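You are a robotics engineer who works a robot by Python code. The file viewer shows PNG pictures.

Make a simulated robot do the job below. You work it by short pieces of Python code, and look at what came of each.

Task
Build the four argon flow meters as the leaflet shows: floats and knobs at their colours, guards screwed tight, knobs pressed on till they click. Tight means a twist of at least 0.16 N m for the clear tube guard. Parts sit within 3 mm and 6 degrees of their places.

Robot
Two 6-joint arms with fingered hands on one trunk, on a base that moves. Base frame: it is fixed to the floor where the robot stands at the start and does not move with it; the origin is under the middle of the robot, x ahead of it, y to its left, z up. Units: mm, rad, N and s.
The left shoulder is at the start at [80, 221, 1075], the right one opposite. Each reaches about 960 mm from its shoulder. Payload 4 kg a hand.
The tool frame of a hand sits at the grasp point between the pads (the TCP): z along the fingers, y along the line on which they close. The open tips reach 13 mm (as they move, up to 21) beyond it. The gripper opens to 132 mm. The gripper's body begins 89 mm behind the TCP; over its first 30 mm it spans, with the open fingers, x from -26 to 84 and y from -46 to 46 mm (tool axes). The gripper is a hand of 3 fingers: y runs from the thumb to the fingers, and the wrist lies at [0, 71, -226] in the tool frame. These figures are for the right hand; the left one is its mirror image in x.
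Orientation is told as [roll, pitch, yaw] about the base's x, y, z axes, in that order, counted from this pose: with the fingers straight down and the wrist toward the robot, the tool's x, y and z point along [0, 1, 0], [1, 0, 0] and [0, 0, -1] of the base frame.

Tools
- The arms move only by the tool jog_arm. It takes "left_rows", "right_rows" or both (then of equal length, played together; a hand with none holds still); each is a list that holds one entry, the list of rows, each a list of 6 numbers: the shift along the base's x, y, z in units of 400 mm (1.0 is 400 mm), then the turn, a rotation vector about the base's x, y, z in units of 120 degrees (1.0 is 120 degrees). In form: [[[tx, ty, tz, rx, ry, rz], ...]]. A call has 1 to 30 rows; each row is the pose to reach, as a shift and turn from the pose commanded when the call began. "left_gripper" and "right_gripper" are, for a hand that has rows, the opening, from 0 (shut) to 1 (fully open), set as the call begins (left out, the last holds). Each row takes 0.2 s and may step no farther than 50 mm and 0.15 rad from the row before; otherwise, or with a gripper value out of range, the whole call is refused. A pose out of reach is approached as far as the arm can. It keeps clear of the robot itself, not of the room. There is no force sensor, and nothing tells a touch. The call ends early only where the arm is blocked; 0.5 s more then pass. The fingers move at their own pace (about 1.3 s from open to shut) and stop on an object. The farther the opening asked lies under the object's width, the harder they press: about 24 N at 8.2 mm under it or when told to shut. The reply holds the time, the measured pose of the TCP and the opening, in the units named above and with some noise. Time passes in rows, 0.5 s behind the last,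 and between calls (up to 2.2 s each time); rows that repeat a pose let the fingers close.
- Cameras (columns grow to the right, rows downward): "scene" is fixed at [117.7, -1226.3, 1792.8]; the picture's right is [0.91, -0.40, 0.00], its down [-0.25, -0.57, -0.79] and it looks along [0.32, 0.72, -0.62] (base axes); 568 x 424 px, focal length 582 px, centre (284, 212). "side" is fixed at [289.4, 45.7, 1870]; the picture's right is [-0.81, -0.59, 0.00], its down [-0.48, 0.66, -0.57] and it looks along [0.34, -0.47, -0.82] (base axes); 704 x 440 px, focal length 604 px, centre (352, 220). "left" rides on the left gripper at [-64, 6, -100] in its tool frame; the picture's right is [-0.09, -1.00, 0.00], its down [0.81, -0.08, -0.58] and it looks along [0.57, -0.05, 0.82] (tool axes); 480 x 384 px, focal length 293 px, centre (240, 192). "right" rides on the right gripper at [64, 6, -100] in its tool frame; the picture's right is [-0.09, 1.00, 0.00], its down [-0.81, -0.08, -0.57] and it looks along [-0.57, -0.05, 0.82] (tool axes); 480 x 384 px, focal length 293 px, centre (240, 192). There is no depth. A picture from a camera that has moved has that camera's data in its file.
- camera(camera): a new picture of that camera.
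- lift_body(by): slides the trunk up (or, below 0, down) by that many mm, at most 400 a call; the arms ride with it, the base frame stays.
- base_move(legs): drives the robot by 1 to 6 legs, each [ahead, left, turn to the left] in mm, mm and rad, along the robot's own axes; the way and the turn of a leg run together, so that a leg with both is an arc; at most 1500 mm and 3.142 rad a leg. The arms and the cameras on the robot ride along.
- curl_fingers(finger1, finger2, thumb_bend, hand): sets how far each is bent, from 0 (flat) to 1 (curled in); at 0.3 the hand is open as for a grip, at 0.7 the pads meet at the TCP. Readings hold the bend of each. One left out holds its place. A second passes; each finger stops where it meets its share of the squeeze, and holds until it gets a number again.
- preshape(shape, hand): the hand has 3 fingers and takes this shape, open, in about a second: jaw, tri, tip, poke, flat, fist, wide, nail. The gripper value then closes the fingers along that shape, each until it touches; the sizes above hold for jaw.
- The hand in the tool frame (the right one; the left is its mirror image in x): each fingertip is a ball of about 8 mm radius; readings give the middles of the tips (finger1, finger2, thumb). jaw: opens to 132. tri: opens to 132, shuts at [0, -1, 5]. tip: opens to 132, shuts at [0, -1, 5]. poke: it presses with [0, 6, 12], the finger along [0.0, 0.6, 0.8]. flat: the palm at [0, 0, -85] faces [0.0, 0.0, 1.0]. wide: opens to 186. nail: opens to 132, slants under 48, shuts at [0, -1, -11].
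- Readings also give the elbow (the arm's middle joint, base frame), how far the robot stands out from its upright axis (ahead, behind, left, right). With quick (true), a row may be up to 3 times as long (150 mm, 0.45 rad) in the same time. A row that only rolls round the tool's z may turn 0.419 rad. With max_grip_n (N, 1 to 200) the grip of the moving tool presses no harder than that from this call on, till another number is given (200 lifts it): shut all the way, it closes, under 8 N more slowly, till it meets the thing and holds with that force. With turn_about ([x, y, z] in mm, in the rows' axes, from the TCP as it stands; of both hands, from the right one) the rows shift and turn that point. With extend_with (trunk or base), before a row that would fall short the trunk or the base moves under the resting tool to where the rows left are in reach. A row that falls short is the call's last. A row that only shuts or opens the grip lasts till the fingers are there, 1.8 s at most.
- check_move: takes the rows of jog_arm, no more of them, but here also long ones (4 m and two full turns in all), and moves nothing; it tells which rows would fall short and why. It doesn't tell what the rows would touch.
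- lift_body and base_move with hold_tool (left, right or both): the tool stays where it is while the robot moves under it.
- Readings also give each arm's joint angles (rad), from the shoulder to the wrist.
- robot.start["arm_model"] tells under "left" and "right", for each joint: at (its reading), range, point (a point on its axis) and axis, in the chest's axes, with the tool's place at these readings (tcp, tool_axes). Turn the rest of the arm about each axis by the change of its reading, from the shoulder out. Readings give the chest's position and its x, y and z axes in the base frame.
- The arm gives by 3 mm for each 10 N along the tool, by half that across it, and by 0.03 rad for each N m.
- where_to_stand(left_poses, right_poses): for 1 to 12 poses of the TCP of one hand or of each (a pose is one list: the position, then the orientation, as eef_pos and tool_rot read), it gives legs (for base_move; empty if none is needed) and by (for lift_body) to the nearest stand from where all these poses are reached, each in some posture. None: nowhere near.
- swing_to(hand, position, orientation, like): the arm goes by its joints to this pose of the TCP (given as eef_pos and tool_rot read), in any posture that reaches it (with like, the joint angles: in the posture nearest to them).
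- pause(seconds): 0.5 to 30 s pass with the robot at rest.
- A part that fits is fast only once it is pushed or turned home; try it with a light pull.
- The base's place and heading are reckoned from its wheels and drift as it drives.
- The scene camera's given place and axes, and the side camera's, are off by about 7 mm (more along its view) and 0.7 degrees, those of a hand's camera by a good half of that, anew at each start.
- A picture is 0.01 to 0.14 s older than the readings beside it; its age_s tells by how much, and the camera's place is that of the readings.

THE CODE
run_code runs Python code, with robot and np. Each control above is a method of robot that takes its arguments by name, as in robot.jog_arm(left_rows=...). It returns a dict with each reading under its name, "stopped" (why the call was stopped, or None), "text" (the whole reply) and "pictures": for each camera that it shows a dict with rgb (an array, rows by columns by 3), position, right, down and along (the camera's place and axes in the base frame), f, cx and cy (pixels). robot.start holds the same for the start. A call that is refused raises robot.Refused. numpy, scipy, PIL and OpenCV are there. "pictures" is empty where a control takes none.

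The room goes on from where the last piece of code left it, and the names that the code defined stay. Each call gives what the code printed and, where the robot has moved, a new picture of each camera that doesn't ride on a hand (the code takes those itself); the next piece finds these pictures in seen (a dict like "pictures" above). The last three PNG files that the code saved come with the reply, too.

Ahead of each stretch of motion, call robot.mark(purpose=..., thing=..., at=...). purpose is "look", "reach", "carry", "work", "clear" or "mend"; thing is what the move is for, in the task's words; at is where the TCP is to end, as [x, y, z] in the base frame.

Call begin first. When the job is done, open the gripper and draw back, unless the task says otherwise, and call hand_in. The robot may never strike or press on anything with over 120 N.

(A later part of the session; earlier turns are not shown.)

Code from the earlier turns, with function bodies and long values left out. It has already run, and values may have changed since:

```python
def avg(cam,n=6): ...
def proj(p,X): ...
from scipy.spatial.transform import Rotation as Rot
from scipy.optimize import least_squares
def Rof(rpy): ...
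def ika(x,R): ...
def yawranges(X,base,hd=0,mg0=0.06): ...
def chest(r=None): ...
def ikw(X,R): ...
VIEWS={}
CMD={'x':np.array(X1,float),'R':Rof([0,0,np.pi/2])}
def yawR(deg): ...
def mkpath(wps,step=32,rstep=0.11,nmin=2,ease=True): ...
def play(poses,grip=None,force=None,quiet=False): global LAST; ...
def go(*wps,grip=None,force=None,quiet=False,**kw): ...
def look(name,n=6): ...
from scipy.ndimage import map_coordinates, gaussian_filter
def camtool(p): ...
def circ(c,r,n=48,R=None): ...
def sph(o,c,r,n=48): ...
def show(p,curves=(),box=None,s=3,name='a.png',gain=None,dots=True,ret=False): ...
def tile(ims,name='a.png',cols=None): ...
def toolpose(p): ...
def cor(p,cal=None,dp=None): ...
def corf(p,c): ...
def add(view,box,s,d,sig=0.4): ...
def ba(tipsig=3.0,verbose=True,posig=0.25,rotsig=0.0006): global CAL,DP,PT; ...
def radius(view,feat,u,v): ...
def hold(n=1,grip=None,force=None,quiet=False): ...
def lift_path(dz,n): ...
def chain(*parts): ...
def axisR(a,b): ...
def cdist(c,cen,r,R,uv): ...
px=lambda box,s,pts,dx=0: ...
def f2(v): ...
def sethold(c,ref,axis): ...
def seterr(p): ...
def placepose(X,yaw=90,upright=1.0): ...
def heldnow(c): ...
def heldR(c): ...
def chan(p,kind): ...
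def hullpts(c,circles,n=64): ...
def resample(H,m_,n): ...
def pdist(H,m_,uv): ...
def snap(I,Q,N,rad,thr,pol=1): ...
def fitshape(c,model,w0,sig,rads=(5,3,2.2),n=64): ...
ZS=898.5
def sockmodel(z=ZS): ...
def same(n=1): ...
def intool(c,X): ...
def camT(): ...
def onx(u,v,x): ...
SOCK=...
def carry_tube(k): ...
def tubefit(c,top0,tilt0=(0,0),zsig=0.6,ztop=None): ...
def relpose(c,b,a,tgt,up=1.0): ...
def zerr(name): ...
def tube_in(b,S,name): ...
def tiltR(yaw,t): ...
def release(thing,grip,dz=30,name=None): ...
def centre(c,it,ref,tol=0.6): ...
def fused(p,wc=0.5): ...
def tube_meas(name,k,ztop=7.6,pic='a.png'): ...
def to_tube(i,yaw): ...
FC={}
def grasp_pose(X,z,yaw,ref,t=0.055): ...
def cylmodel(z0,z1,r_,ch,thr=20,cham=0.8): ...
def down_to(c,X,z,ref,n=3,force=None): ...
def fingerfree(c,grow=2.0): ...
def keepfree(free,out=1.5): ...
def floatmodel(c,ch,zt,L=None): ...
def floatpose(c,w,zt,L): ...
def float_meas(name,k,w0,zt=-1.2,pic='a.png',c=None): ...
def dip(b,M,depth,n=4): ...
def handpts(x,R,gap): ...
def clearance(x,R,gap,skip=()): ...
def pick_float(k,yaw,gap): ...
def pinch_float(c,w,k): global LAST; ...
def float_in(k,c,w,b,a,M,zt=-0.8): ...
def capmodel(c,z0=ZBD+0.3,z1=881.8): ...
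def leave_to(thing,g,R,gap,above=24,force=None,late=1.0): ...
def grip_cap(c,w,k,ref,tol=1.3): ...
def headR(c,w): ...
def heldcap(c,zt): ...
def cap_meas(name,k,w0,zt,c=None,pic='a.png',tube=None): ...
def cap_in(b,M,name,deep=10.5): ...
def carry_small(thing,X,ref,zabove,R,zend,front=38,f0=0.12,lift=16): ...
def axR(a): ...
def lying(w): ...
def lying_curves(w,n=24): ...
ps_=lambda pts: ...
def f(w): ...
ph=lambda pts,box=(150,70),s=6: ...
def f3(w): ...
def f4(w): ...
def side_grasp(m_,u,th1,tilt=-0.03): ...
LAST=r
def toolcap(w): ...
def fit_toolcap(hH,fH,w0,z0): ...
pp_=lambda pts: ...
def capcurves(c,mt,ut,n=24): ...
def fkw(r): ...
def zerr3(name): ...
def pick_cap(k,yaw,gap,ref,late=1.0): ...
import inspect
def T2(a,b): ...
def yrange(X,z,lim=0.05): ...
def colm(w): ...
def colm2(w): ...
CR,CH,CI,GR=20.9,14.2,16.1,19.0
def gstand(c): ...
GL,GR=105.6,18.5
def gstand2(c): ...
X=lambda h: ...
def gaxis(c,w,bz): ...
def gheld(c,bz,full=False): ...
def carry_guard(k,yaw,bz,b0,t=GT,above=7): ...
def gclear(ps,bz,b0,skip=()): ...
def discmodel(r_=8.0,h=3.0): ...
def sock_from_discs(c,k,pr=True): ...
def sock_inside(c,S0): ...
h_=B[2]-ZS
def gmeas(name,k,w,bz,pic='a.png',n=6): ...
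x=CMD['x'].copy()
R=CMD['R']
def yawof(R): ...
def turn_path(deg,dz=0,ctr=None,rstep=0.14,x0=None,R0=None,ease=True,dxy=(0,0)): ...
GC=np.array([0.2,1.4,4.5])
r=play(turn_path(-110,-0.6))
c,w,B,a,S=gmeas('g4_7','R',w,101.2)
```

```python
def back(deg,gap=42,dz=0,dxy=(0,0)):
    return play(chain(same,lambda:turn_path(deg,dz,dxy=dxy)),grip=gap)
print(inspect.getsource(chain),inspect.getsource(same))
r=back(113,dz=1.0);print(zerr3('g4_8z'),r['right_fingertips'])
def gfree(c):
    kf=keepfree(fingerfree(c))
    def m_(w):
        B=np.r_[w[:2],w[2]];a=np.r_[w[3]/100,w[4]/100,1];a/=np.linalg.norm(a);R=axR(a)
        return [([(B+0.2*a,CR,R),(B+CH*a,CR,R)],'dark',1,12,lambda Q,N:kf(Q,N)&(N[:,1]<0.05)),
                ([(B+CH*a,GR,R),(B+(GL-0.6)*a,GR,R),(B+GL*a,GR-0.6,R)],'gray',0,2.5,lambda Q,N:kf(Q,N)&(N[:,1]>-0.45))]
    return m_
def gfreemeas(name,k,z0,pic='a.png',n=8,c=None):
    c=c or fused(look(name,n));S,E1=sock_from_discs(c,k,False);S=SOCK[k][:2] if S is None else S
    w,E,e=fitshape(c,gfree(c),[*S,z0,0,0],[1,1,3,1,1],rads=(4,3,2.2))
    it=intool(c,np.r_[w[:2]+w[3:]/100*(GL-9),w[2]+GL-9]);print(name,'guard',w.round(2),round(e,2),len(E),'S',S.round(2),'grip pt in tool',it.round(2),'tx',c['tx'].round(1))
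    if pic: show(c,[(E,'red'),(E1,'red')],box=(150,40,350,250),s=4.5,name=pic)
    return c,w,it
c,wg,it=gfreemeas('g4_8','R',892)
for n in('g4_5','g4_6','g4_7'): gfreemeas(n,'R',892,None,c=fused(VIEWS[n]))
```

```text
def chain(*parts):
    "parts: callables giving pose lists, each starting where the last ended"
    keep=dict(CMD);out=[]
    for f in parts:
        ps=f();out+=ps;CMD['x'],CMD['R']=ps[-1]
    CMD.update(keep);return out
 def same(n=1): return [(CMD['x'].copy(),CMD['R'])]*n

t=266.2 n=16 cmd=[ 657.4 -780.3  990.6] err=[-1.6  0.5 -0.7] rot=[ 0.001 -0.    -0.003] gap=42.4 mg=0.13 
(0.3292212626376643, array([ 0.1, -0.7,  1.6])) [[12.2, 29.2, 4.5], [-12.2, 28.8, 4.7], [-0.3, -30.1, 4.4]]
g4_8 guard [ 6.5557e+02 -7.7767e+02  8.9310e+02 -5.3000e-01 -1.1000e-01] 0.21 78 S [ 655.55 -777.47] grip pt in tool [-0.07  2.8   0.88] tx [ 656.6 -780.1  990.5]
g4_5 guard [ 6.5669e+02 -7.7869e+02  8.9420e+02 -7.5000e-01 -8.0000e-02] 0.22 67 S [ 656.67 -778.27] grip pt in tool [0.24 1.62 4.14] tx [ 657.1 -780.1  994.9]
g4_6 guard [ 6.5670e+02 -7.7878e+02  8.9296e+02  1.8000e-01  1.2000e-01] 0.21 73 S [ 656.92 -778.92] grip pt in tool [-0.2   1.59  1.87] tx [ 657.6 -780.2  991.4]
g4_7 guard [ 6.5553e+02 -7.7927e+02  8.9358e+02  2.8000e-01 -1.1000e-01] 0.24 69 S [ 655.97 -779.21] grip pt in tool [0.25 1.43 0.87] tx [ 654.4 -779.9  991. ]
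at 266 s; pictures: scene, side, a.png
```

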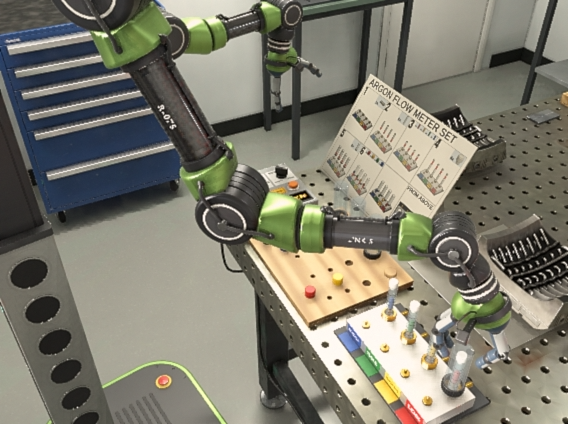

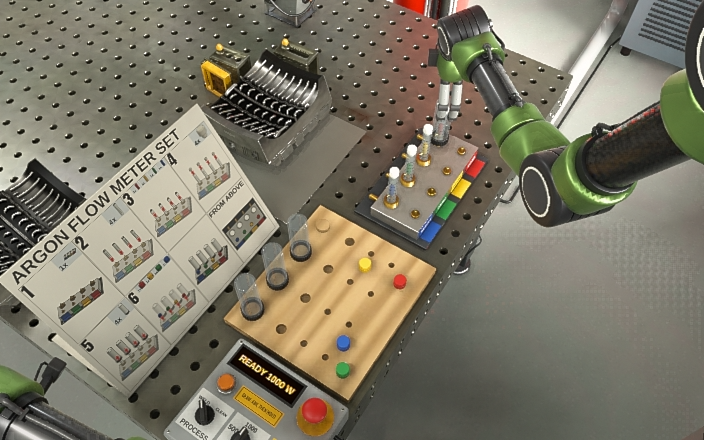

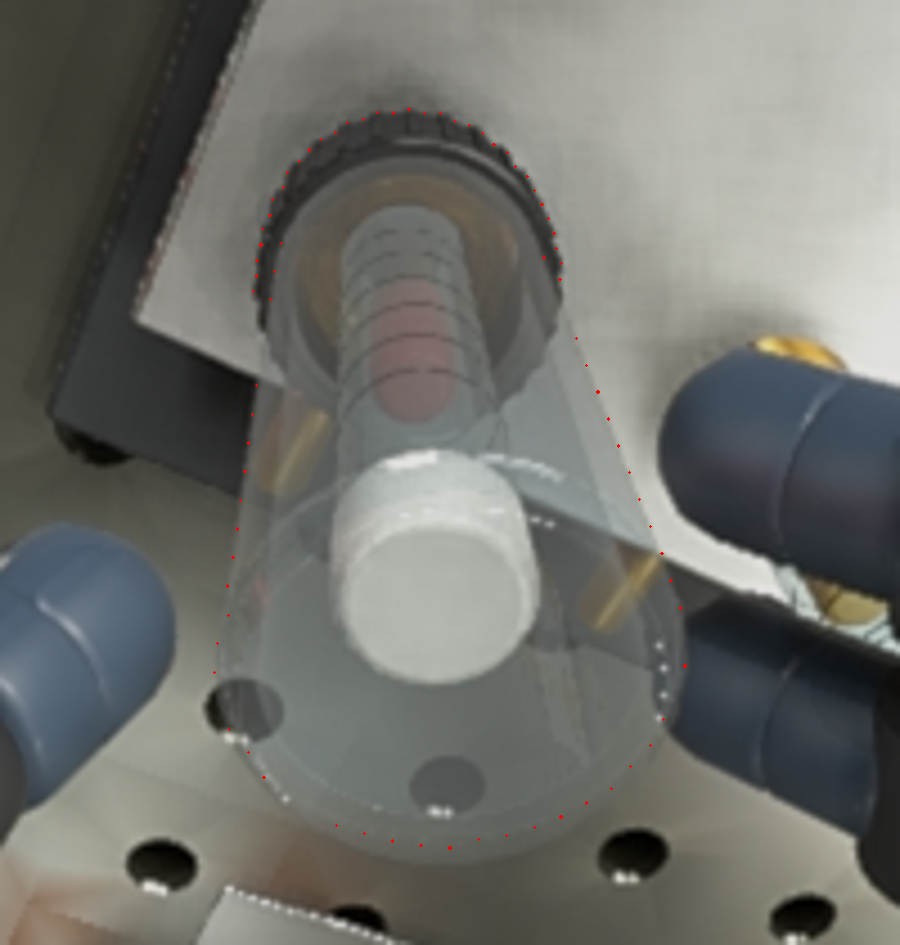

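```python
FX={}
def fixed(name,n=10):
    FX[name]={k:corf(avg(k,n),FC[k]) for k in('scene','side')};return FX[name]
def collar3d(name,k,z0=892,pic=None):
    F=FX[name];w=np.r_[SOCK[k][:2],z0];ims=[]
    for rad in(2.5,2.0,2.0):
        Es=[]
        for p in F.values():
            I=gaussian_filter(chan(p,'dark'),0.4);cs=[(w,CR,None),(w+[0,0,CH],CR,None)]
            Q,N=resample(*hullpts(p,cs),48);U,ok=snap(I,Q,N,rad,15,1)
            up=proj(p,np.array([w,w+[0,0,20]]));up=(up[1]-up[0])/np.linalg.norm(up[1]-up[0]);ok&=(N@up<0.2);Es.append(U[ok])
        f=lambda v:np.concatenate([pdist(*hullpts(p,[(v[:3],CR+v[3],None),(v[:3]+[0,0,CH],CR+v[3],None)]),U)/0.2 for p,U in zip(F.values(),Es)]+[[v[3]/0.001]])
        s=least_squares(f,np.r_[w,0],loss='cauchy');w=s.x[:3]
    if pic:
        for p,U in zip(F.values(),Es):
            uv=proj(p,w[None])[0];ims.append(show(p,[(U,'red')],box=(uv[0]-25,uv[1]-50,uv[0]+25,uv[1]+20),s=12,ret=True))
        tile(ims,pic)
    return w.round(2),[len(U) for U in Es]
fixed('R1');print(collar3d('R1','R',pic='b.png'))
def stroke(deg,dz=-2.0,force=14,pre=None):
    ps=chain(same,lambda:[(x_+[0,0,dz*min(1,(i+1)/3)*0.75],R_) for i,(x_,R_) in enumerate(turn_path(deg,dz*0.25))])
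    return play(ps,grip=0,force=force)
d=c['tR']@np.r_[it[:2]-GC[:2],0];d[2]=0;print(d)
play([(CMD['x']+d*0.8,CMD['R'])])
r=stroke(-113,-3.0);print(zerr3('g4_9z'),r['right_fingertips']);fixed('R2c');print(collar3d('R2c','R'))
c,w,B,a,S=gmeas('g4_9','R',w,98)
```

```text
(array([ 655.88, -779.15,  894.98]), [3, 23])
[-0.58023954  1.29911683  0.        ]
t=266.6 n=1 cmd=[ 656.9 -779.3  990.6] err=[-1.3 -0.9 -0.5] rot=[ 0.001 -0.    -0.001] gap=42.4 mg=0.25 
t=270.7 n=16 cmd=[ 654.4 -778.7  987.6] err=[0.3 0.6 0.1] rot=[-0.003  0.001 -0.001] gap=30.7 mg=0.13 
(0.9076597660321113, array([-0.1,  0.1,  2.8])) [[12.2, 22.4, 4.9], [-12.2, 21.5, 4.2], [0.1, -22.4, 2.9]]
(array([ 655.82, -779.11,  893.82]), [3, 24])
g4_9 w [-1.23 -0.83] 0.28 33 B [ 656.77 -779.24  889.66] a [-0.01   0.011  1.   ] S [ 656.61 -778.86] B-S [ 0.16 -0.38]
at 271 s; pictures: scene, side, b.png, a.png
```

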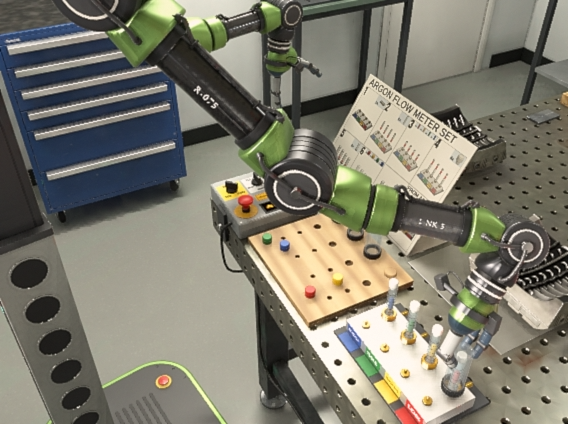

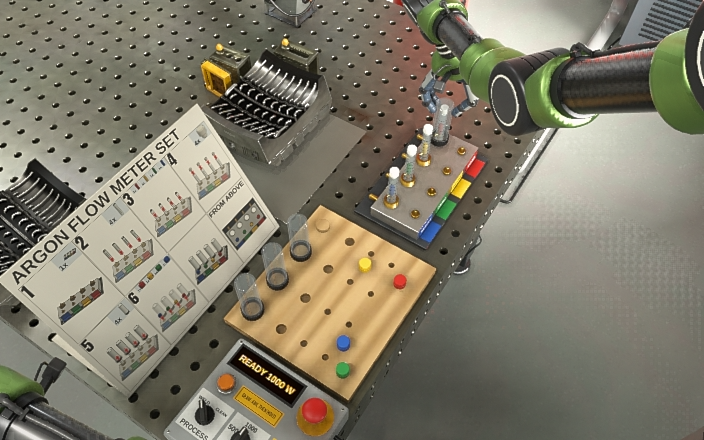

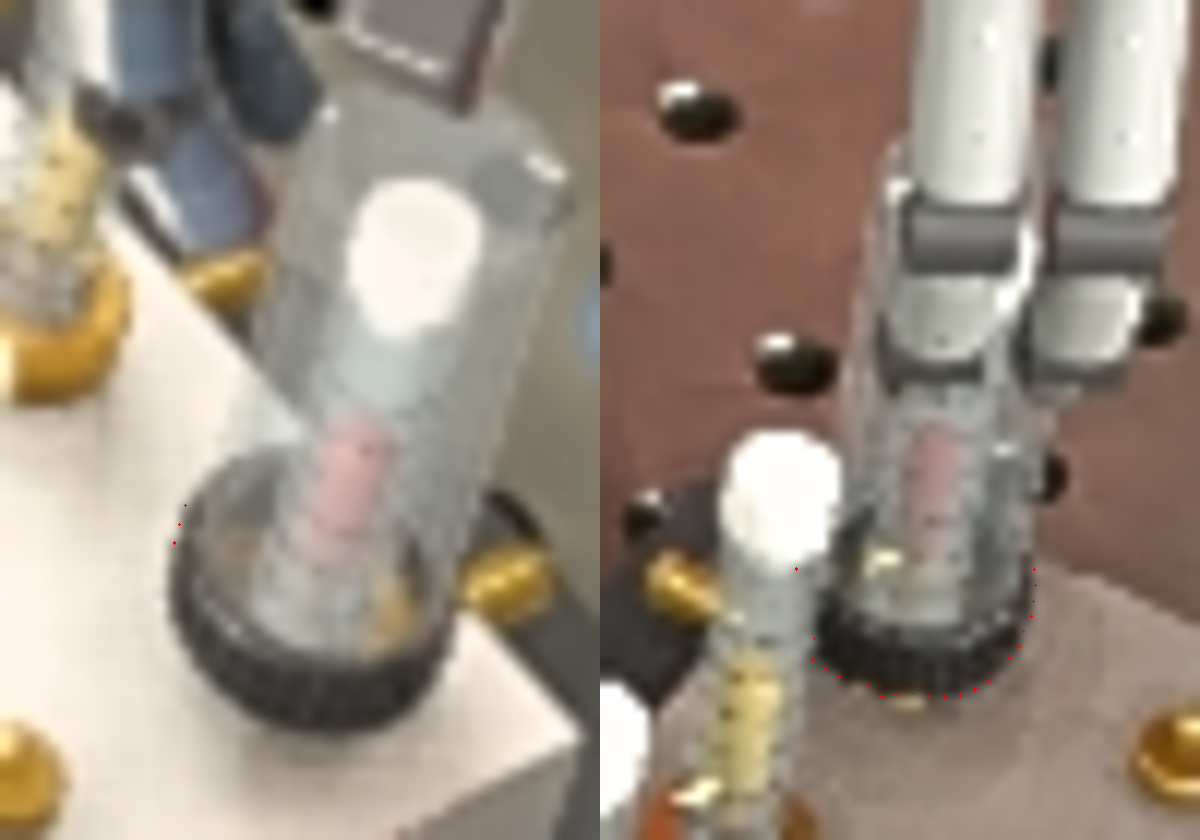

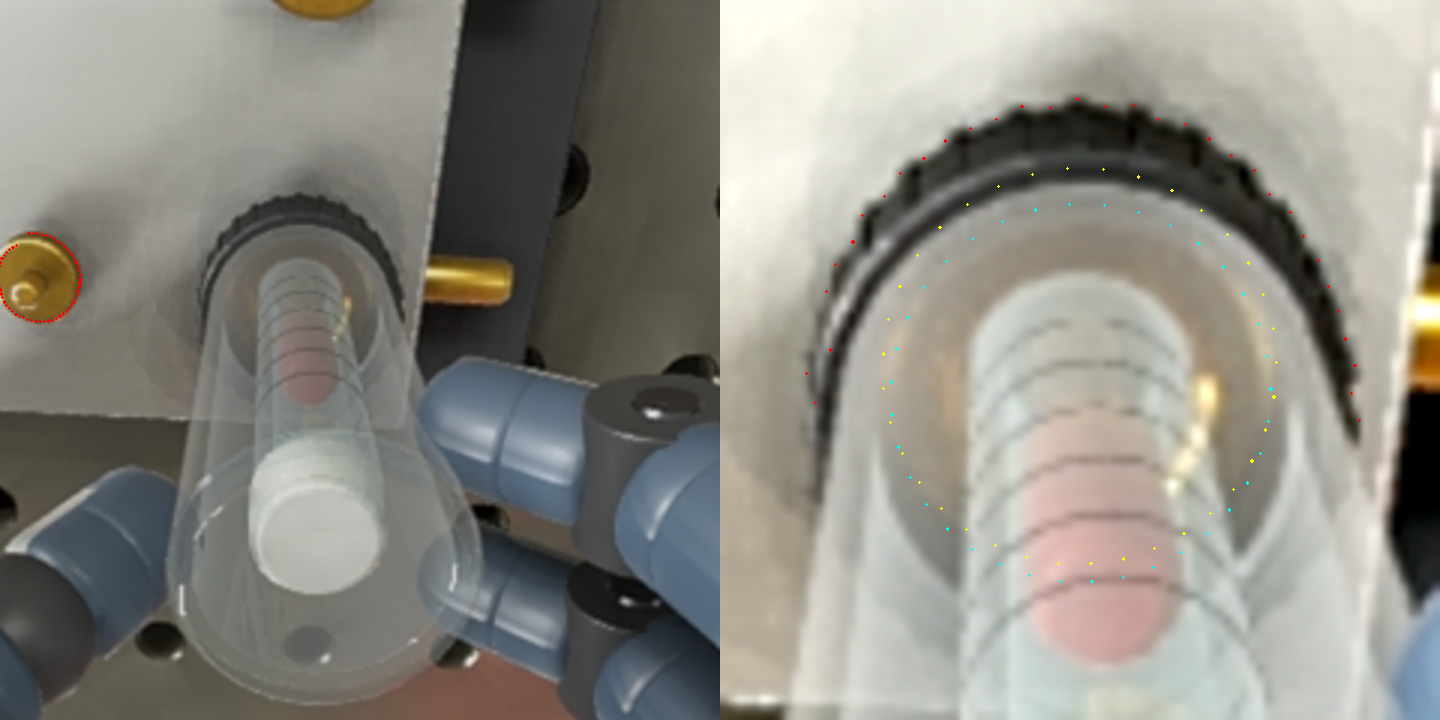

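```python
def collar_uv(p,k,z0=892):
    w=np.r_[SOCK[k][:2],z0];I=gaussian_filter(chan(p,'dark'),0.4);cs=[(w,CR,None),(w+[0,0,CH],CR,None)]
    H,m_=hullpts(p,cs);d=np.zeros(2);up=proj(p,np.array([w,w+[0,0,20]]));up=(up[1]-up[0])/np.linalg.norm(up[1]-up[0])
    for rad in(5,3,2,2):
        Q,N=resample(H+d,m_+d,64);U,ok=snap(I,Q,N,rad,15,1);ok&=(N@up<-0.15);U=U[ok]
        s=least_squares(lambda v:pdist(H+v,m_+v,U)/0.2,d,loss='cauchy');d=s.x
    J=np.array([(proj(p,(w+e_)[None])-proj(p,w[None]))[0] for e_ in np.eye(3)]).T
    return d,J,len(U)
def collar_shift(n0,n1,k):
    A=[];b=[]
    for cam in('scene','side'):
        d0,J,_=collar_uv(FX[n0][cam],k);d1,J,n_=collar_uv(FX[n1][cam],k);A.append(J);b.append(d1-d0)
    A=np.vstack(A);b=np.concatenate(b);s=np.linalg.lstsq(A,b,rcond=None)[0];return s.round(2),(A@s-b).round(2)
print(collar_shift('R1','R2c','R'),[collar_uv(FX['R1'][q],'R') for q in('scene','side')])
fixed('R2d');print(collar_shift('R2c','R2d','R'))
tile([show(FX[n][q],box=b_,s=10,ret=True) for q,b_ in(('scene',(435,345,475,405)),('side',(422,95,462,155))) for n in('R1','R2c')],'a.png')
```

```text
(array([ 0.33,  0.45, -0.94]), array([-0.1 ,  0.05, -0.08, -0.1 ])) [(array([0., 0.]), array([[ 0.44863417, -0.33695351,  0.10040482],
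       [-0.18953683, -0.42752965, -0.32969708]]), 0), (array([ 0.27520262, -1.2399549 ]), array([[-0.39324852, -0.24238086,  0.05971288],
       [-0.20687033,  0.27567762, -0.31254696]]), 23)]
(array([-0.01, -0.01,  0.02]), array([-0.,  0., -0., -0.]))
at 271 s; pictures: a.png
```

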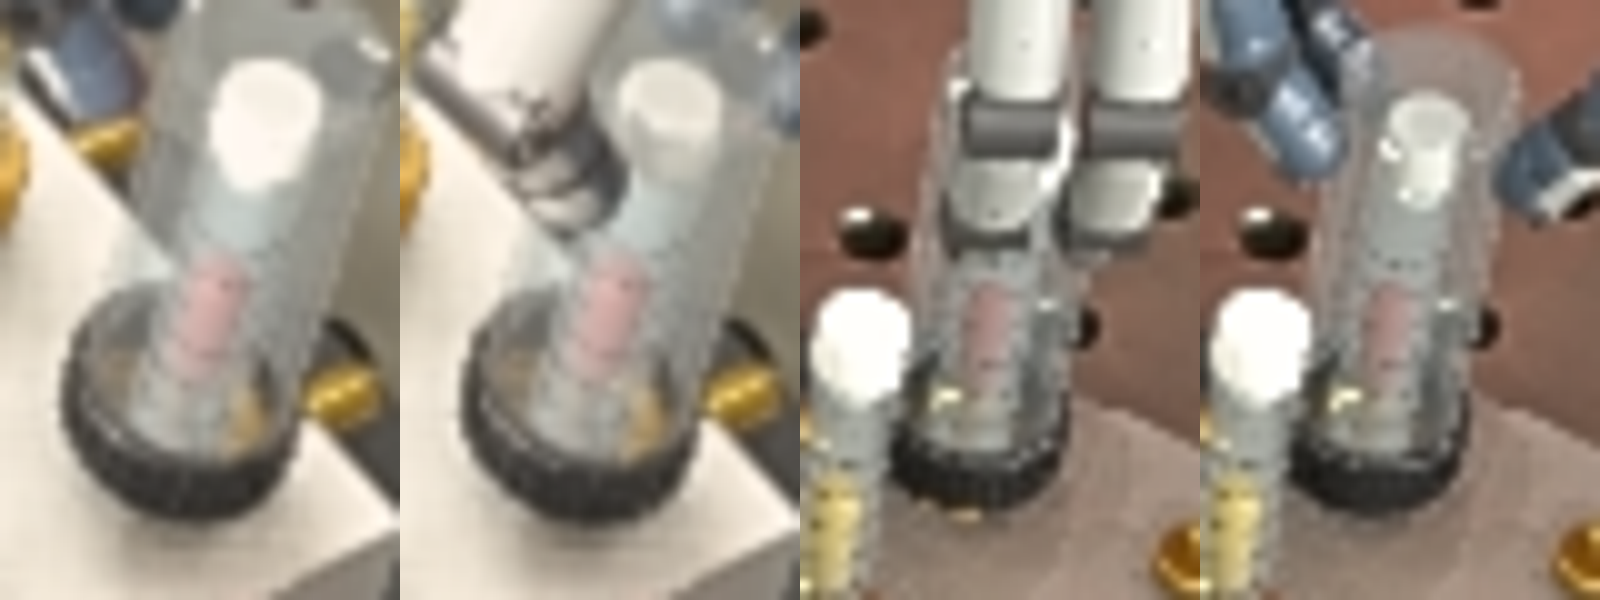

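```python
def snap(I,Q,N,rad,thr,pol=1):
    t=np.arange(-rad,rad+.01,.25);S=Q[:,None]+t[None,:,None]*N[:,None]
    V=map_coordinates(I,[S[...,1]-.5,S[...,0]-.5],order=1,mode='nearest')
    G=(V[:,:-6]-V[:,6:]);G=np.abs(G) if pol==0 else G*pol;tt=t[3:-3];i=G.argmax(1);k=np.arange(len(Q));g=G[k,i]
    Wt=np.clip(G-0.6*g[:,None],0,None)*(np.abs(tt[None]-tt[i][:,None])<1.3);ts=(Wt*tt).sum(1)/(Wt.sum(1)+1e-9)
    ok=(g>thr)&(i>0)&(i<len(tt)-1)&(Q[:,0]>1)&(Q[:,0]<I.shape[1]-2)&(Q[:,1]>1)&(Q[:,1]<I.shape[0]-2)
    return Q+ts[:,None]*N,ok
print(collar_shift('R1','R2c','R'),collar_shift('R2c','R2d','R'),collar3d('R1','R'),collar3d('R2c','R',pic='a.png'))
```

```text
(array([ 0.24,  0.32, -1.21]), array([-0.03,  0.02, -0.03, -0.04])) (array([-0.01, -0.01,  0.01]), array([-0.,  0., -0., -0.])) (array([ 655.77, -779.52,  894.38]), [28, 23]) (array([ 655.82, -779.44,  893.36]), [28, 24])
at 271 s; pictures: a.png
```

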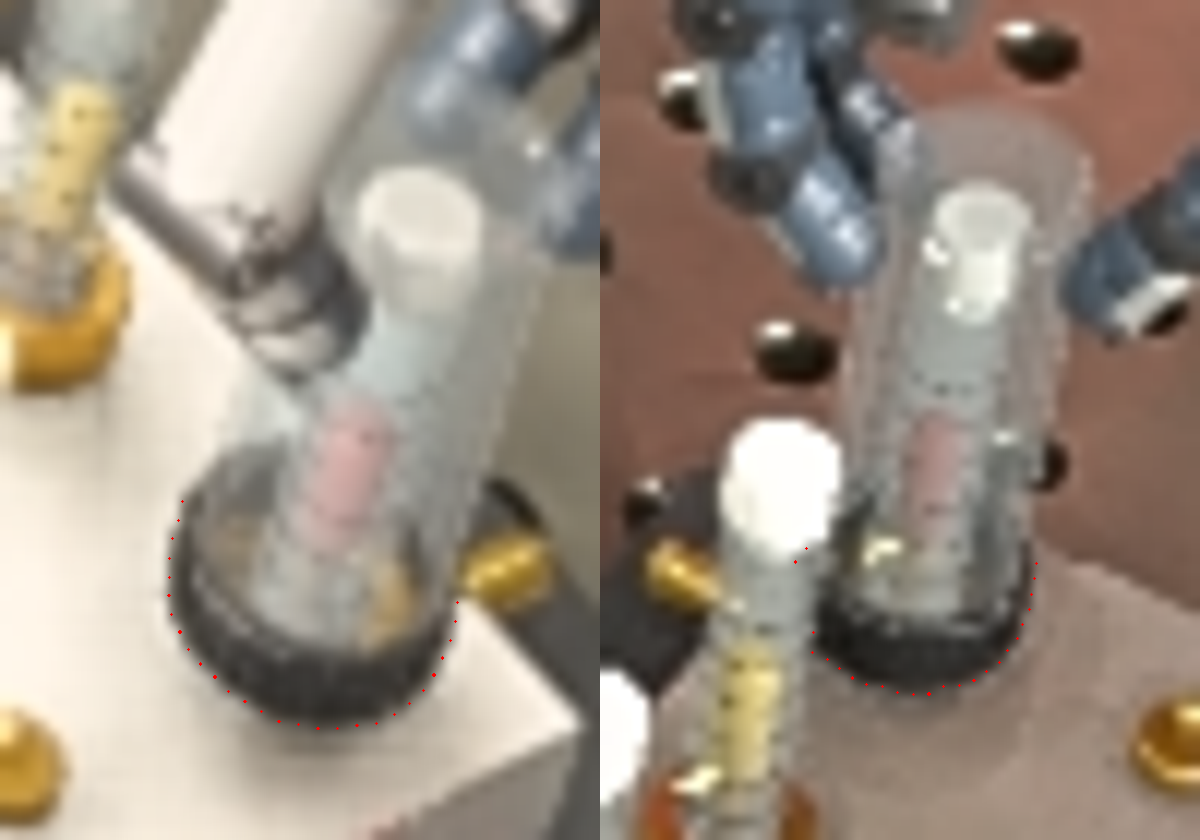

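```python
def knurl(c,k,z):
    w,E,e=fitshape(c,lambda w:[([(np.r_[w[:2],z+0.2],CR,None),(np.r_[w[:2],z+CH],CR,None)],'dark',1,12,lambda Q,N:(N[:,1]<0.05))],SOCK[k][:2],[3,3],rads=(4,3,2.2))
    az=np.arctan2(*(np.array(c['position'])[:2]-w)[::-1]);th=az+np.radians(np.arange(-60,60.1,0.75));I=chan(c,'gray');P=[]
    for h in(1.5,3.5,5.5,7.5,9.5):
        U=proj(c,np.c_[w[0]+20.6*np.cos(th),w[1]+20.6*np.sin(th),np.full(len(th),z+h)]);P.append(map_coordinates(I,[U[:,1]-.5,U[:,0]-.5],order=1))
    P=np.mean(P,0);P=P-gaussian_filter(P,8);return th,P*np.hanning(len(P))
for n in('g4_5','g4_7','g4_8','g4_9'):
    th,P=knurl(fused(VIEWS[n]),'R',893);F=[abs((P*np.exp(-1j*N*th)).sum()) for N in range(20,40)];print(n,20+int(np.argmax(F)),np.round(F).astype(int))
SC={'n':2}
def rz(): 
    v=[Rot.from_matrix(toolpose(look('tmp',1))[1]@CMD['R'].T).as_rotvec()[2],Rot.from_matrix(Rof(LAST['right_tool_rot'])@CMD['R'].T).as_rotvec()[2],Rot.from_matrix(fkw(LAST)[1]@CMD['R'].T).as_rotvec()[2]];return np.round(v,4)
def cycle(k,deg,up=1.2,dz=-2.4,force=14,gap=42,dxy=(0,0)):
    SC['n']+=1;n=f"{k}{SC['n']}"
    r=back(deg,gap,dz=up,dxy=dxy);look(n+'o',6);fixed(n+'o');z0=collar3d(n+'o',k)[0];print(n,'open: collar',z0,'rz',rz(),zerr3('tmp')[1])
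    r=stroke(-deg,dz,force);look(n+'c',6);fixed(n+'c');z1=collar3d(n+'c',k)[0]
    print(n,'after: collar',z1,'shift',collar_shift(n+'o',n+'c',k)[0],'rz',rz(),zerr3('tmp')[1],r['right_fingertips'])
    return n
n=cycle('R',112);n=cycle('R',112)
tile([show(VIEWS[n+'o'],box=(170,50,320,250),s=4,ret=True),show(VIEWS[n+'c'],box=(170,50,320,250),s=4,ret=True)],'a.png')
```

```text
g4_5 29 [ 13  33  50  54  41  35  78 129 163 167 139  92  44  20  27  25  15   4
   4   7]
g4_7 29 [  8  17  51  82  95  80  48  63 109 136 128  92  43  16  36  43  35  23
  12   6]
g4_8 29 [  8  18  45  67  75  70  78 106 130 132 106  64  21  13  24  22  16  13
  10   3]
g4_9 29 [ 14  15  42  69  80  67  45  64 103 123 111  75  37  37  50  46  30  13
  11  15]
t=275.1 n=16 cmd=[ 656.9 -779.3  988.8] err=[-0.3  0.5 -1.1] rot=[-0.004  0.005 -0.005] gap=42.8 mg=0.13 
R3 open: collar [ 655.82 -779.4   893.45] rz [-0.0073 -0.0048 -0.0055] [-0.5 -1.1  1.9]
t=279.3 n=16 cmd=[ 654.4 -778.7  986.4] err=[0.1 0.7 1.1] rot=[-0.001 -0.002 -0.002] gap=31.3 mg=0.14 
R3 after: collar [ 655.79 -779.49  892.84] shift [ 0.05 -0.1  -0.58] rz [-0.0034 -0.0023 -0.0023] [1.7 1.1 3.3] [[12.3, 22.0, 4.7], [-12.7, 21.7, 5.1], [-0.3, -23.5, 2.8]]
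t=283.6 n=16 cmd=[ 656.9 -779.3  987.6] err=[ 0.  -0.5  0.6] rot=[-0.001  0.005  0.   ] gap=41.9 mg=0.13 
R4 open: collar [ 655.8  -779.47  892.83] rz [-0.0026  0.0001 -0.0009] [-0.   0.6  2.6]
t=287.7 n=16 cmd=[ 654.4 -778.7  985.2] err=[ 0.  -0.6  0.8] rot=[-0.003 -0.003 -0.   ] gap=30.8 mg=0.14 
R4 after: collar [ 655.79 -779.35  892.31] shift [-0.12  0.22 -0.43] rz [ 0.0019 -0.0004  0.0018] [1.4 0.8 3.2] [[12.0, 22.1, 5.2], [-12.0, 22.6, 5.0], [0.6, -23.5, 3.5]]
at 288 s; pictures: scene, side, a.png
```

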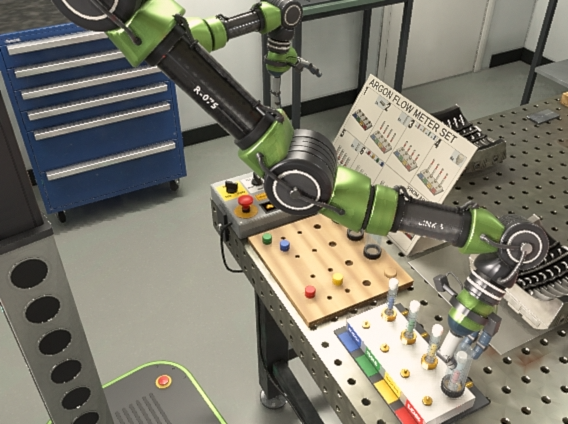

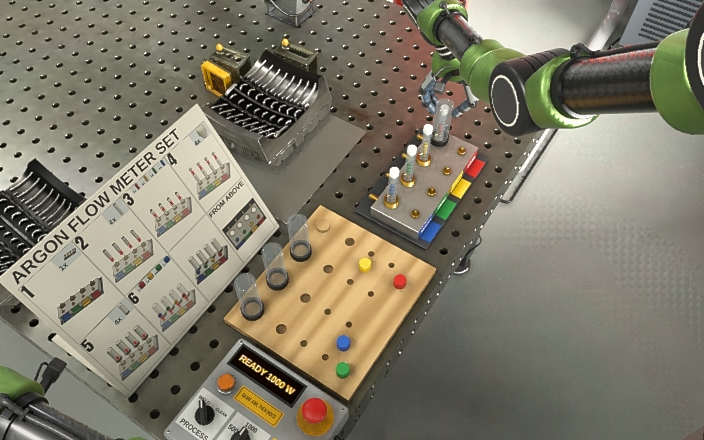

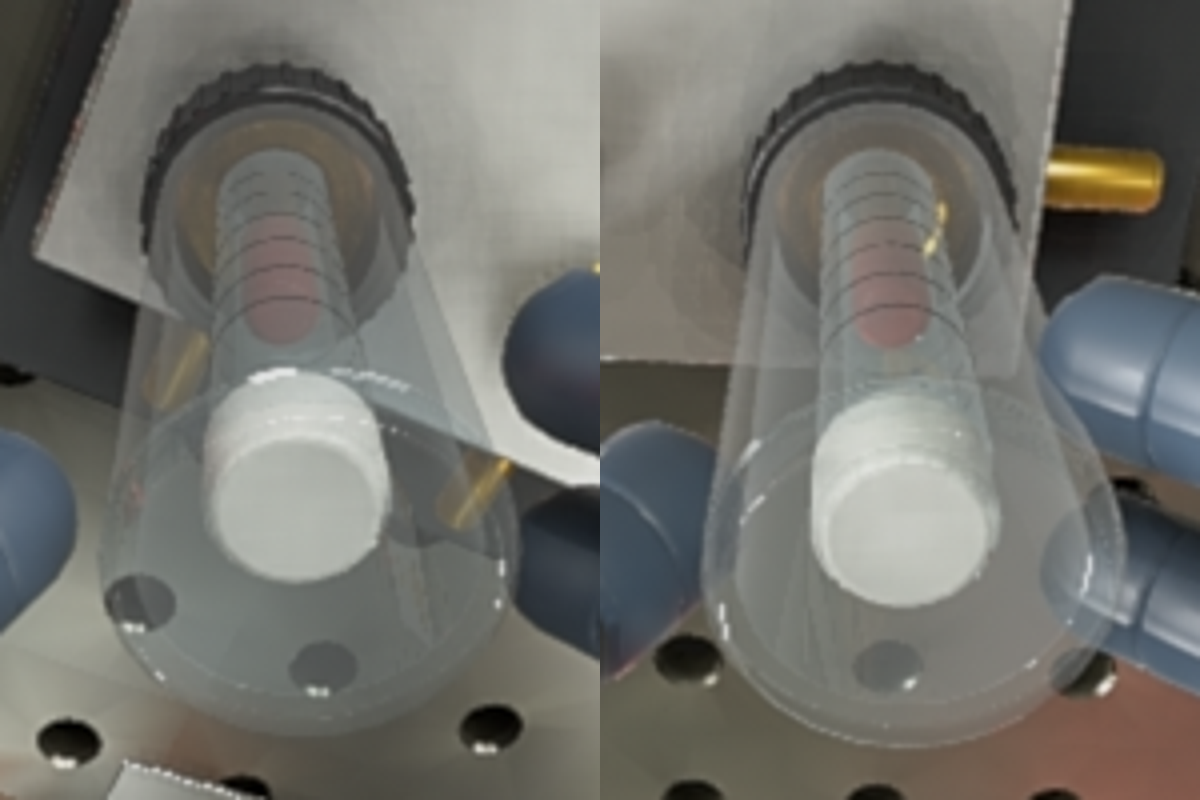

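```python
def kphase(n,k,z):
    th,P=knurl(fused(VIEWS[n]),k,z);F=(P*np.exp(-1j*28*(th-th.mean()))).sum();return np.degrees(np.angle(F))/28,abs(F)
def slip(n,k,z):
    a_,m0=kphase(n+'o',k,z);b_,m1=kphase(n+'c',k,z);per=360/28;return round(float((b_-a_+per/2)%per-per/2),1),int(m0),int(m1)
print(slip('R3','R',891.5),slip('R4','R',891))
for i in range(3):
    n=cycle('R',112,up=0.8,dz=-0.9);s_=collar_shift(n+'o',n+'c','R')[0];z_=collar3d(n+'c','R')[0][2];sl=slip(n,'R',z_-1.2);print('slip',sl)
    if s_[2]>-0.3 or abs(sl[0])>3: break
tile([show(VIEWS[n+'o'],box=(170,50,320,250),s=4,ret=True),show(VIEWS[n+'c'],box=(170,50,320,250),s=4,ret=True)],'a.png')
```

```text
(0.7, 141, 102) (-2.9, 127, 96)
t=292.2 n=16 cmd=[ 656.9 -779.3  986. ] err=[-0.4  1.2 -0.7] rot=[-0.005  0.002 -0.002] gap=43.1 mg=0.14 
R5 open: collar [ 655.77 -779.36  892.38] rz [-0.0033 -0.0019 -0.0021] [-0.  -0.7  1.4]
t=296.4 n=16 cmd=[ 654.4 -778.7  985.1] err=[ 0.9 -0.6 -0.9] rot=[-0.007 -0.    -0.001] gap=30.3 mg=0.14 
R5 after: collar [ 655.77 -779.35  891.76] shift [ 0.01 -0.03 -0.66] rz [-0.0022 -0.0015  0.    ] [-1.6 -0.9  1.4] [[12.1, 22.0, 5.4], [-11.4, 22.3, 4.3], [0.2, -23.7, 3.4]]
slip (-0.7, 122, 81)
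t=300.9 n=16 cmd=[ 656.9 -779.3  985.9] err=[ 1.6  0.6 -0.5] rot=[0.001 0.001 0.002] gap=41.4 mg=0.14 
R6 open: collar [ 655.74 -779.37  891.83] rz [0.0028 0.002  0.0024] [-1.  -0.5  1.6]
t=305.4 n=16 cmd=[ 654.4 -778.7  985. ] err=[ 0.8 -0.1 -0.7] rot=[-0.003  0.002  0.004] gap=29.0 mg=0.14 
R6 after: collar [ 655.74 -779.38  890.97] shift [-0.01 -0.06 -0.86] rz [0.0026 0.0036 0.0036] [-0.6 -0.7  0.6] [[12.0, 23.6, 5.7], [-12.3, 22.5, 5.2], [-0.4, -22.7, 3.7]]
slip (2.1, 139, 118)
t=310.0 n=16 cmd=[ 656.9 -779.3  985.8] err=[-0.8  0.4  0.4] rot=[-0.004  0.006 -0.003] gap=40.7 mg=0.14 
R7 open: collar [ 655.72 -779.38  891.07] rz [-0.0028 -0.0028 -0.0018] [-0.3  0.4  0. ]
t=314.3 n=16 cmd=[ 654.4 -778.7  984.9] err=[ 0.4 -0.1 -1. ] rot=[ 0.    -0.001  0.001] gap=29.1 mg=0.14 
R7 after: collar [ 655.75 -779.34  890.33] shift [ 0.03  0.01 -0.73] rz [-0.0016  0.0007  0.0017] [-0.5 -1.  -1.1] [[11.3, 22.7, 5.2], [-12.2, 22.2, 5.4], [-0.5, -22.9, 3.9]]
slip (-1.7, 137, 120)
at 314 s; pictures: scene, side, a.png
```

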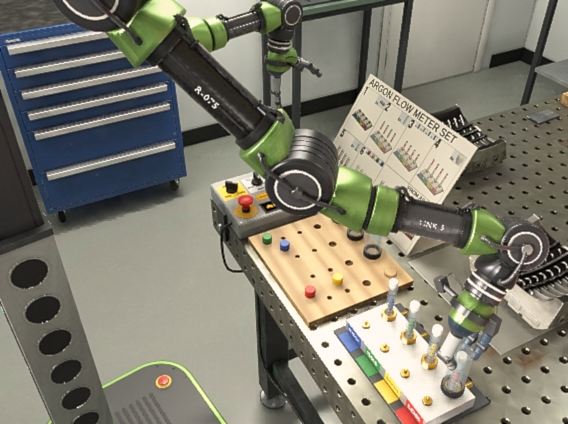

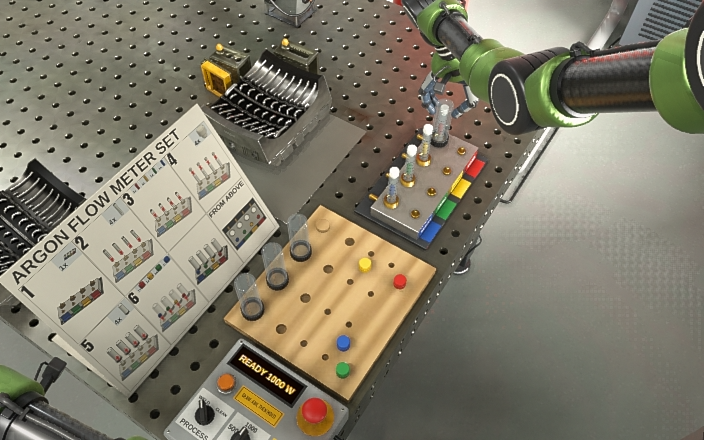

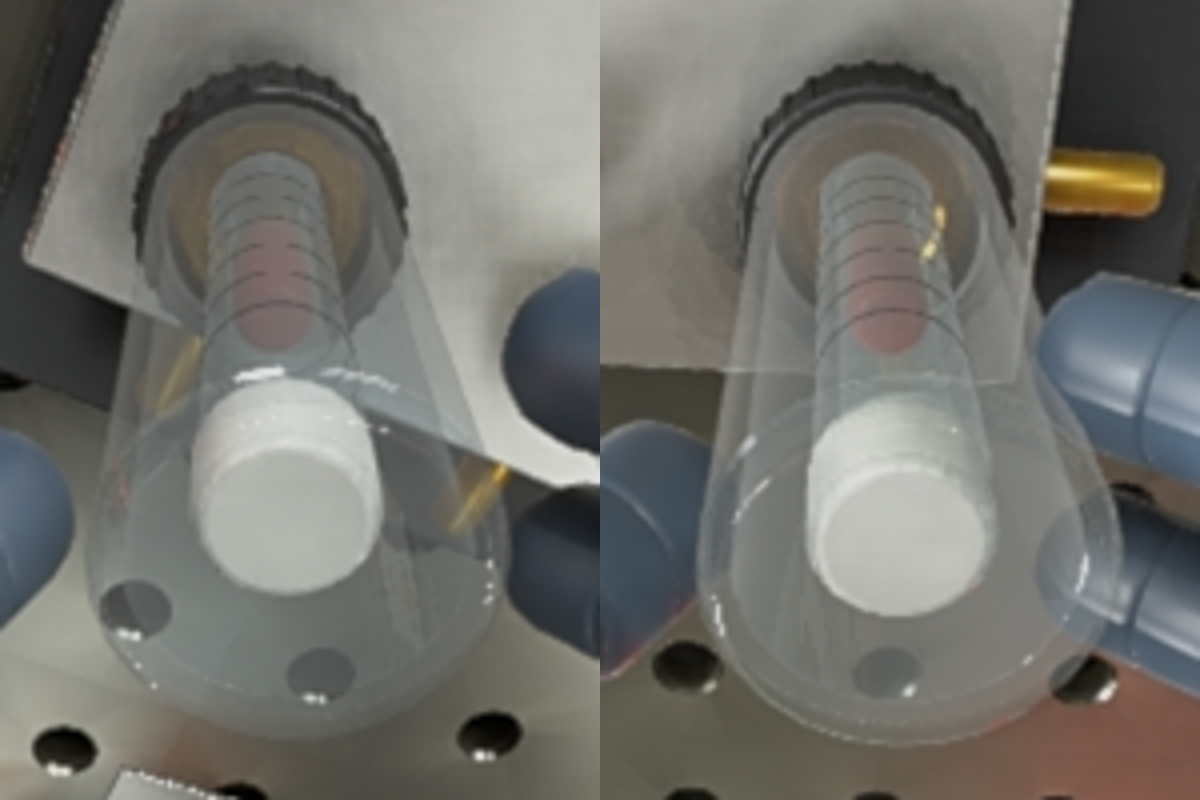

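```python
AX={'R':(CMD['x']+CMD['R']@GC)[:2].copy()};print(AX)
TH=np.array([0,-29.6,3.6]);RC=12.5
def thumb_pose(k,ang,ztip,R): return np.r_[AX[k]+RC*np.array([np.cos(ang),np.sin(ang)]),ztip]-R@TH,R
def thumb_on(k,top,yaw,press=4.0,t=0.15):
    R=tiltR(yaw,t);ang=np.arctan2(-R[1,1],-R[0,1]);dy=yaw-yawof(CMD['R']);rise=top+13+6-CMD['x'][2]
    x1,_=thumb_pose(k,ang,top+8+5,R);x2,_=thumb_pose(k,ang,top+8-press,R)
    ps=chain(same,lambda:turn_path(0.4*dy,rise,ease=False),lambda:mkpath([(x1,R)],step=30,rstep=0.135,ease=False),lambda:[(0.4*x1+0.6*x2,R),(x2,R)])
    print(len(ps),round(min(ikw(*p_)[1] for p_ in ps),2),min(clearance(a_,b_,42,['t'+k]) for a_,b_ in ps))
    robot.mark(purpose='work',thing='clear tube guard',at=x2.tolist())
    r=play(ps,grip=42);return ang,R,top+8-press
top=890.33+105.3
ang,Rc,zt_=thumb_on('R',top,122);print(zerr3('R8t'),LAST['right_fingertips']);fixed('R8t');print(collar3d('R8t','R'))
c=fused(VIEWS['R8t']);show(c,[(circ(np.r_[AX['R'],top],GR,36),'lime')],box=(60,20,380,280),s=3,name='a.png')
```

```text
{'R': array([ 655.82898684, -778.12393904])}
18 0.13 (14.7, 'tY')
t=319.3 n=18 cmd=[ 647.2 -764.4 1007.6] err=[ 1.8 -2.7  7. ] rot=[-0.019 -0.012  0.001] gap=41.3 mg=0.13 
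(7.859751017314845, array([9.2, 7. , 7.4])) [[11.7, 27.8, 5.4], [-11.8, 28.9, 4.9], [0.1, -27.4, 4.0]]
(array([ 655.74, -779.33,  890.28]), [28, 25])
at 319 s; pictures: scene, side, a.png
```

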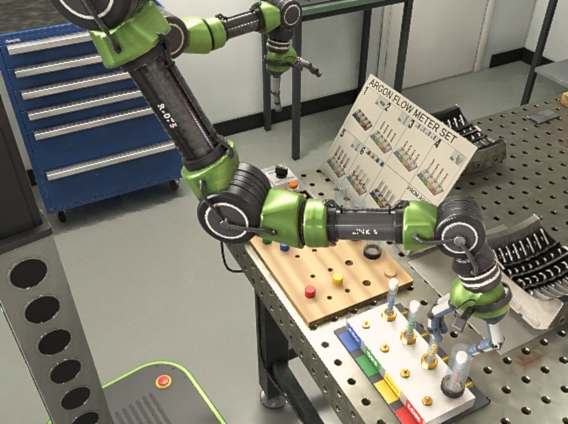

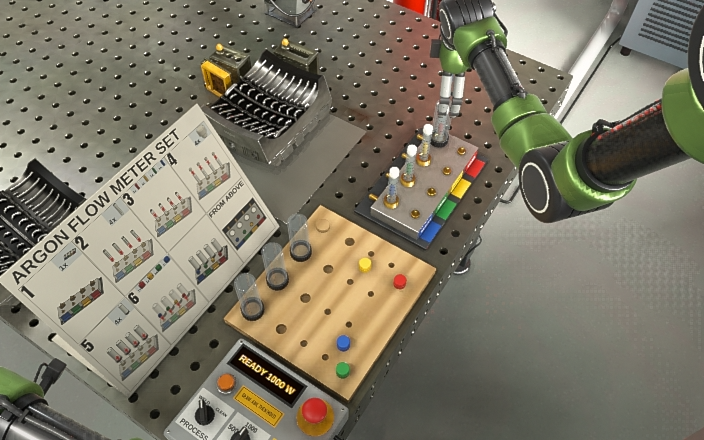

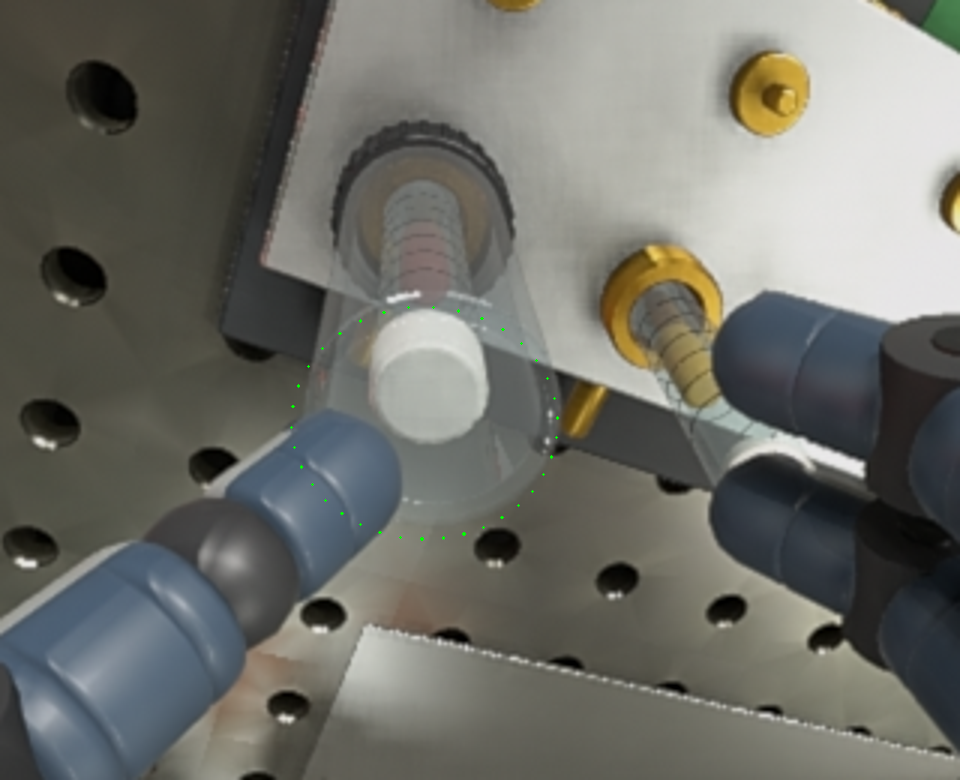

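```python
c=fused(VIEWS['R8t'],0);print(c['tx'],c['tx']+c['tR']@np.array([0.1,-27.4,4.0]))
S,E1=sock_from_discs(c,'R')
def gfree2(c):
    kf=keepfree(fingerfree(c))
    def m_(w):
        B=np.r_[w[:2],w[2]];a=np.array([0,0,1.])
        return [([(B+0.2*a,CR,None),(B+CH*a,CR,None)],'dark',1,12,lambda Q,N:kf(Q,N)&(N[:,1]<0.05)),
                ([(B+CH*a,GR,None),(B+(w[3]-1)*a,GR,None),(B+w[3]*a,GR-1,None)],'gray',0,2.5,lambda Q,N:kf(Q,N)&(N[:,1]>-0.45))]
    return m_
w,E,e=fitshape(c,gfree2(c),[*S,889.5,107],[1,1,0.5,4],rads=(4,3,2.2));print(w,e,len(E))
tile([show(c,[(E,'red'),(circ(np.r_[w[:2],w[2]+w[3]],GR-1,36),'lime')],box=(140,50,270,210),s=6,ret=True),show(FX['R8t']['scene'],box=(430,320,510,400),s=12,ret=True)],'a.png')
print(robot.start['text'][:1500])
```

```text
[ 648.0341705  -767.44329829 1015.70701391] [ 662.07787539 -790.1093595  1008.23747428]
  disc R [ 600.13 -781.02] 42 0.14 -> [ 656.06 -778.16]
  disc Y [ 596.62 -714.37] 63 0.27 -> [ 655.92 -777.42]
[ 656.019425   -778.23448422  889.72392162  105.98690552] 0.216518701363133 75
time_s: 0.0
left_eef_pos: [727.5, 220.8, 544.1]
left_tool_rot: [0.0, -0.499, 0.001]
left_finger_gap: 131.9
left_shape: jaw
left_bend: [0.3, 0.3, 0.3]
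left_fingertips: [[-11.8, 74.2, 5.1], [12.6, 74.3, 5.9], [0.7, -74.5, 4.5]]
left_joint angles: [0.0, 0.646, 0.0, 0.979, 0.0, -1.82, 0.0]
left_elbow: [336.8, 218.7, 797.1]
right_eef_pos: [230.6, -250.4, 1195.4]
right_tool_rot: [0.001, 0.002, -0.001]
right_finger_gap: 132.1
right_shape: jaw
right_bend: [0.3, 0.3, 0.3]
right_fingertips: [[11.9, 73.7, 5.0], [-11.2, 73.7, 5.2], [0.8, -74.6, 4.0]]
right_joint angles: [0.136, 1.574, 0.0, 2.15, 0.091, 1.866, -0.079]
right_elbow: [450.7, -272.6, 1116.3]
trunk travel left (down, up): [-328.0, 512.0]
robot x, y, heading: [2.0, -0.4, 0.001]
stands out: [807.0, 290.0, 292.0, 329.0]
chest position: [3.0, 0.9, 1076.5]
chest axes: [[1.0, 0.0, -0.0033], [0.0, 1.0, 0.0002], [0.0033, -0.0002, 1.0]]
at 319 s; pictures: a.png
```

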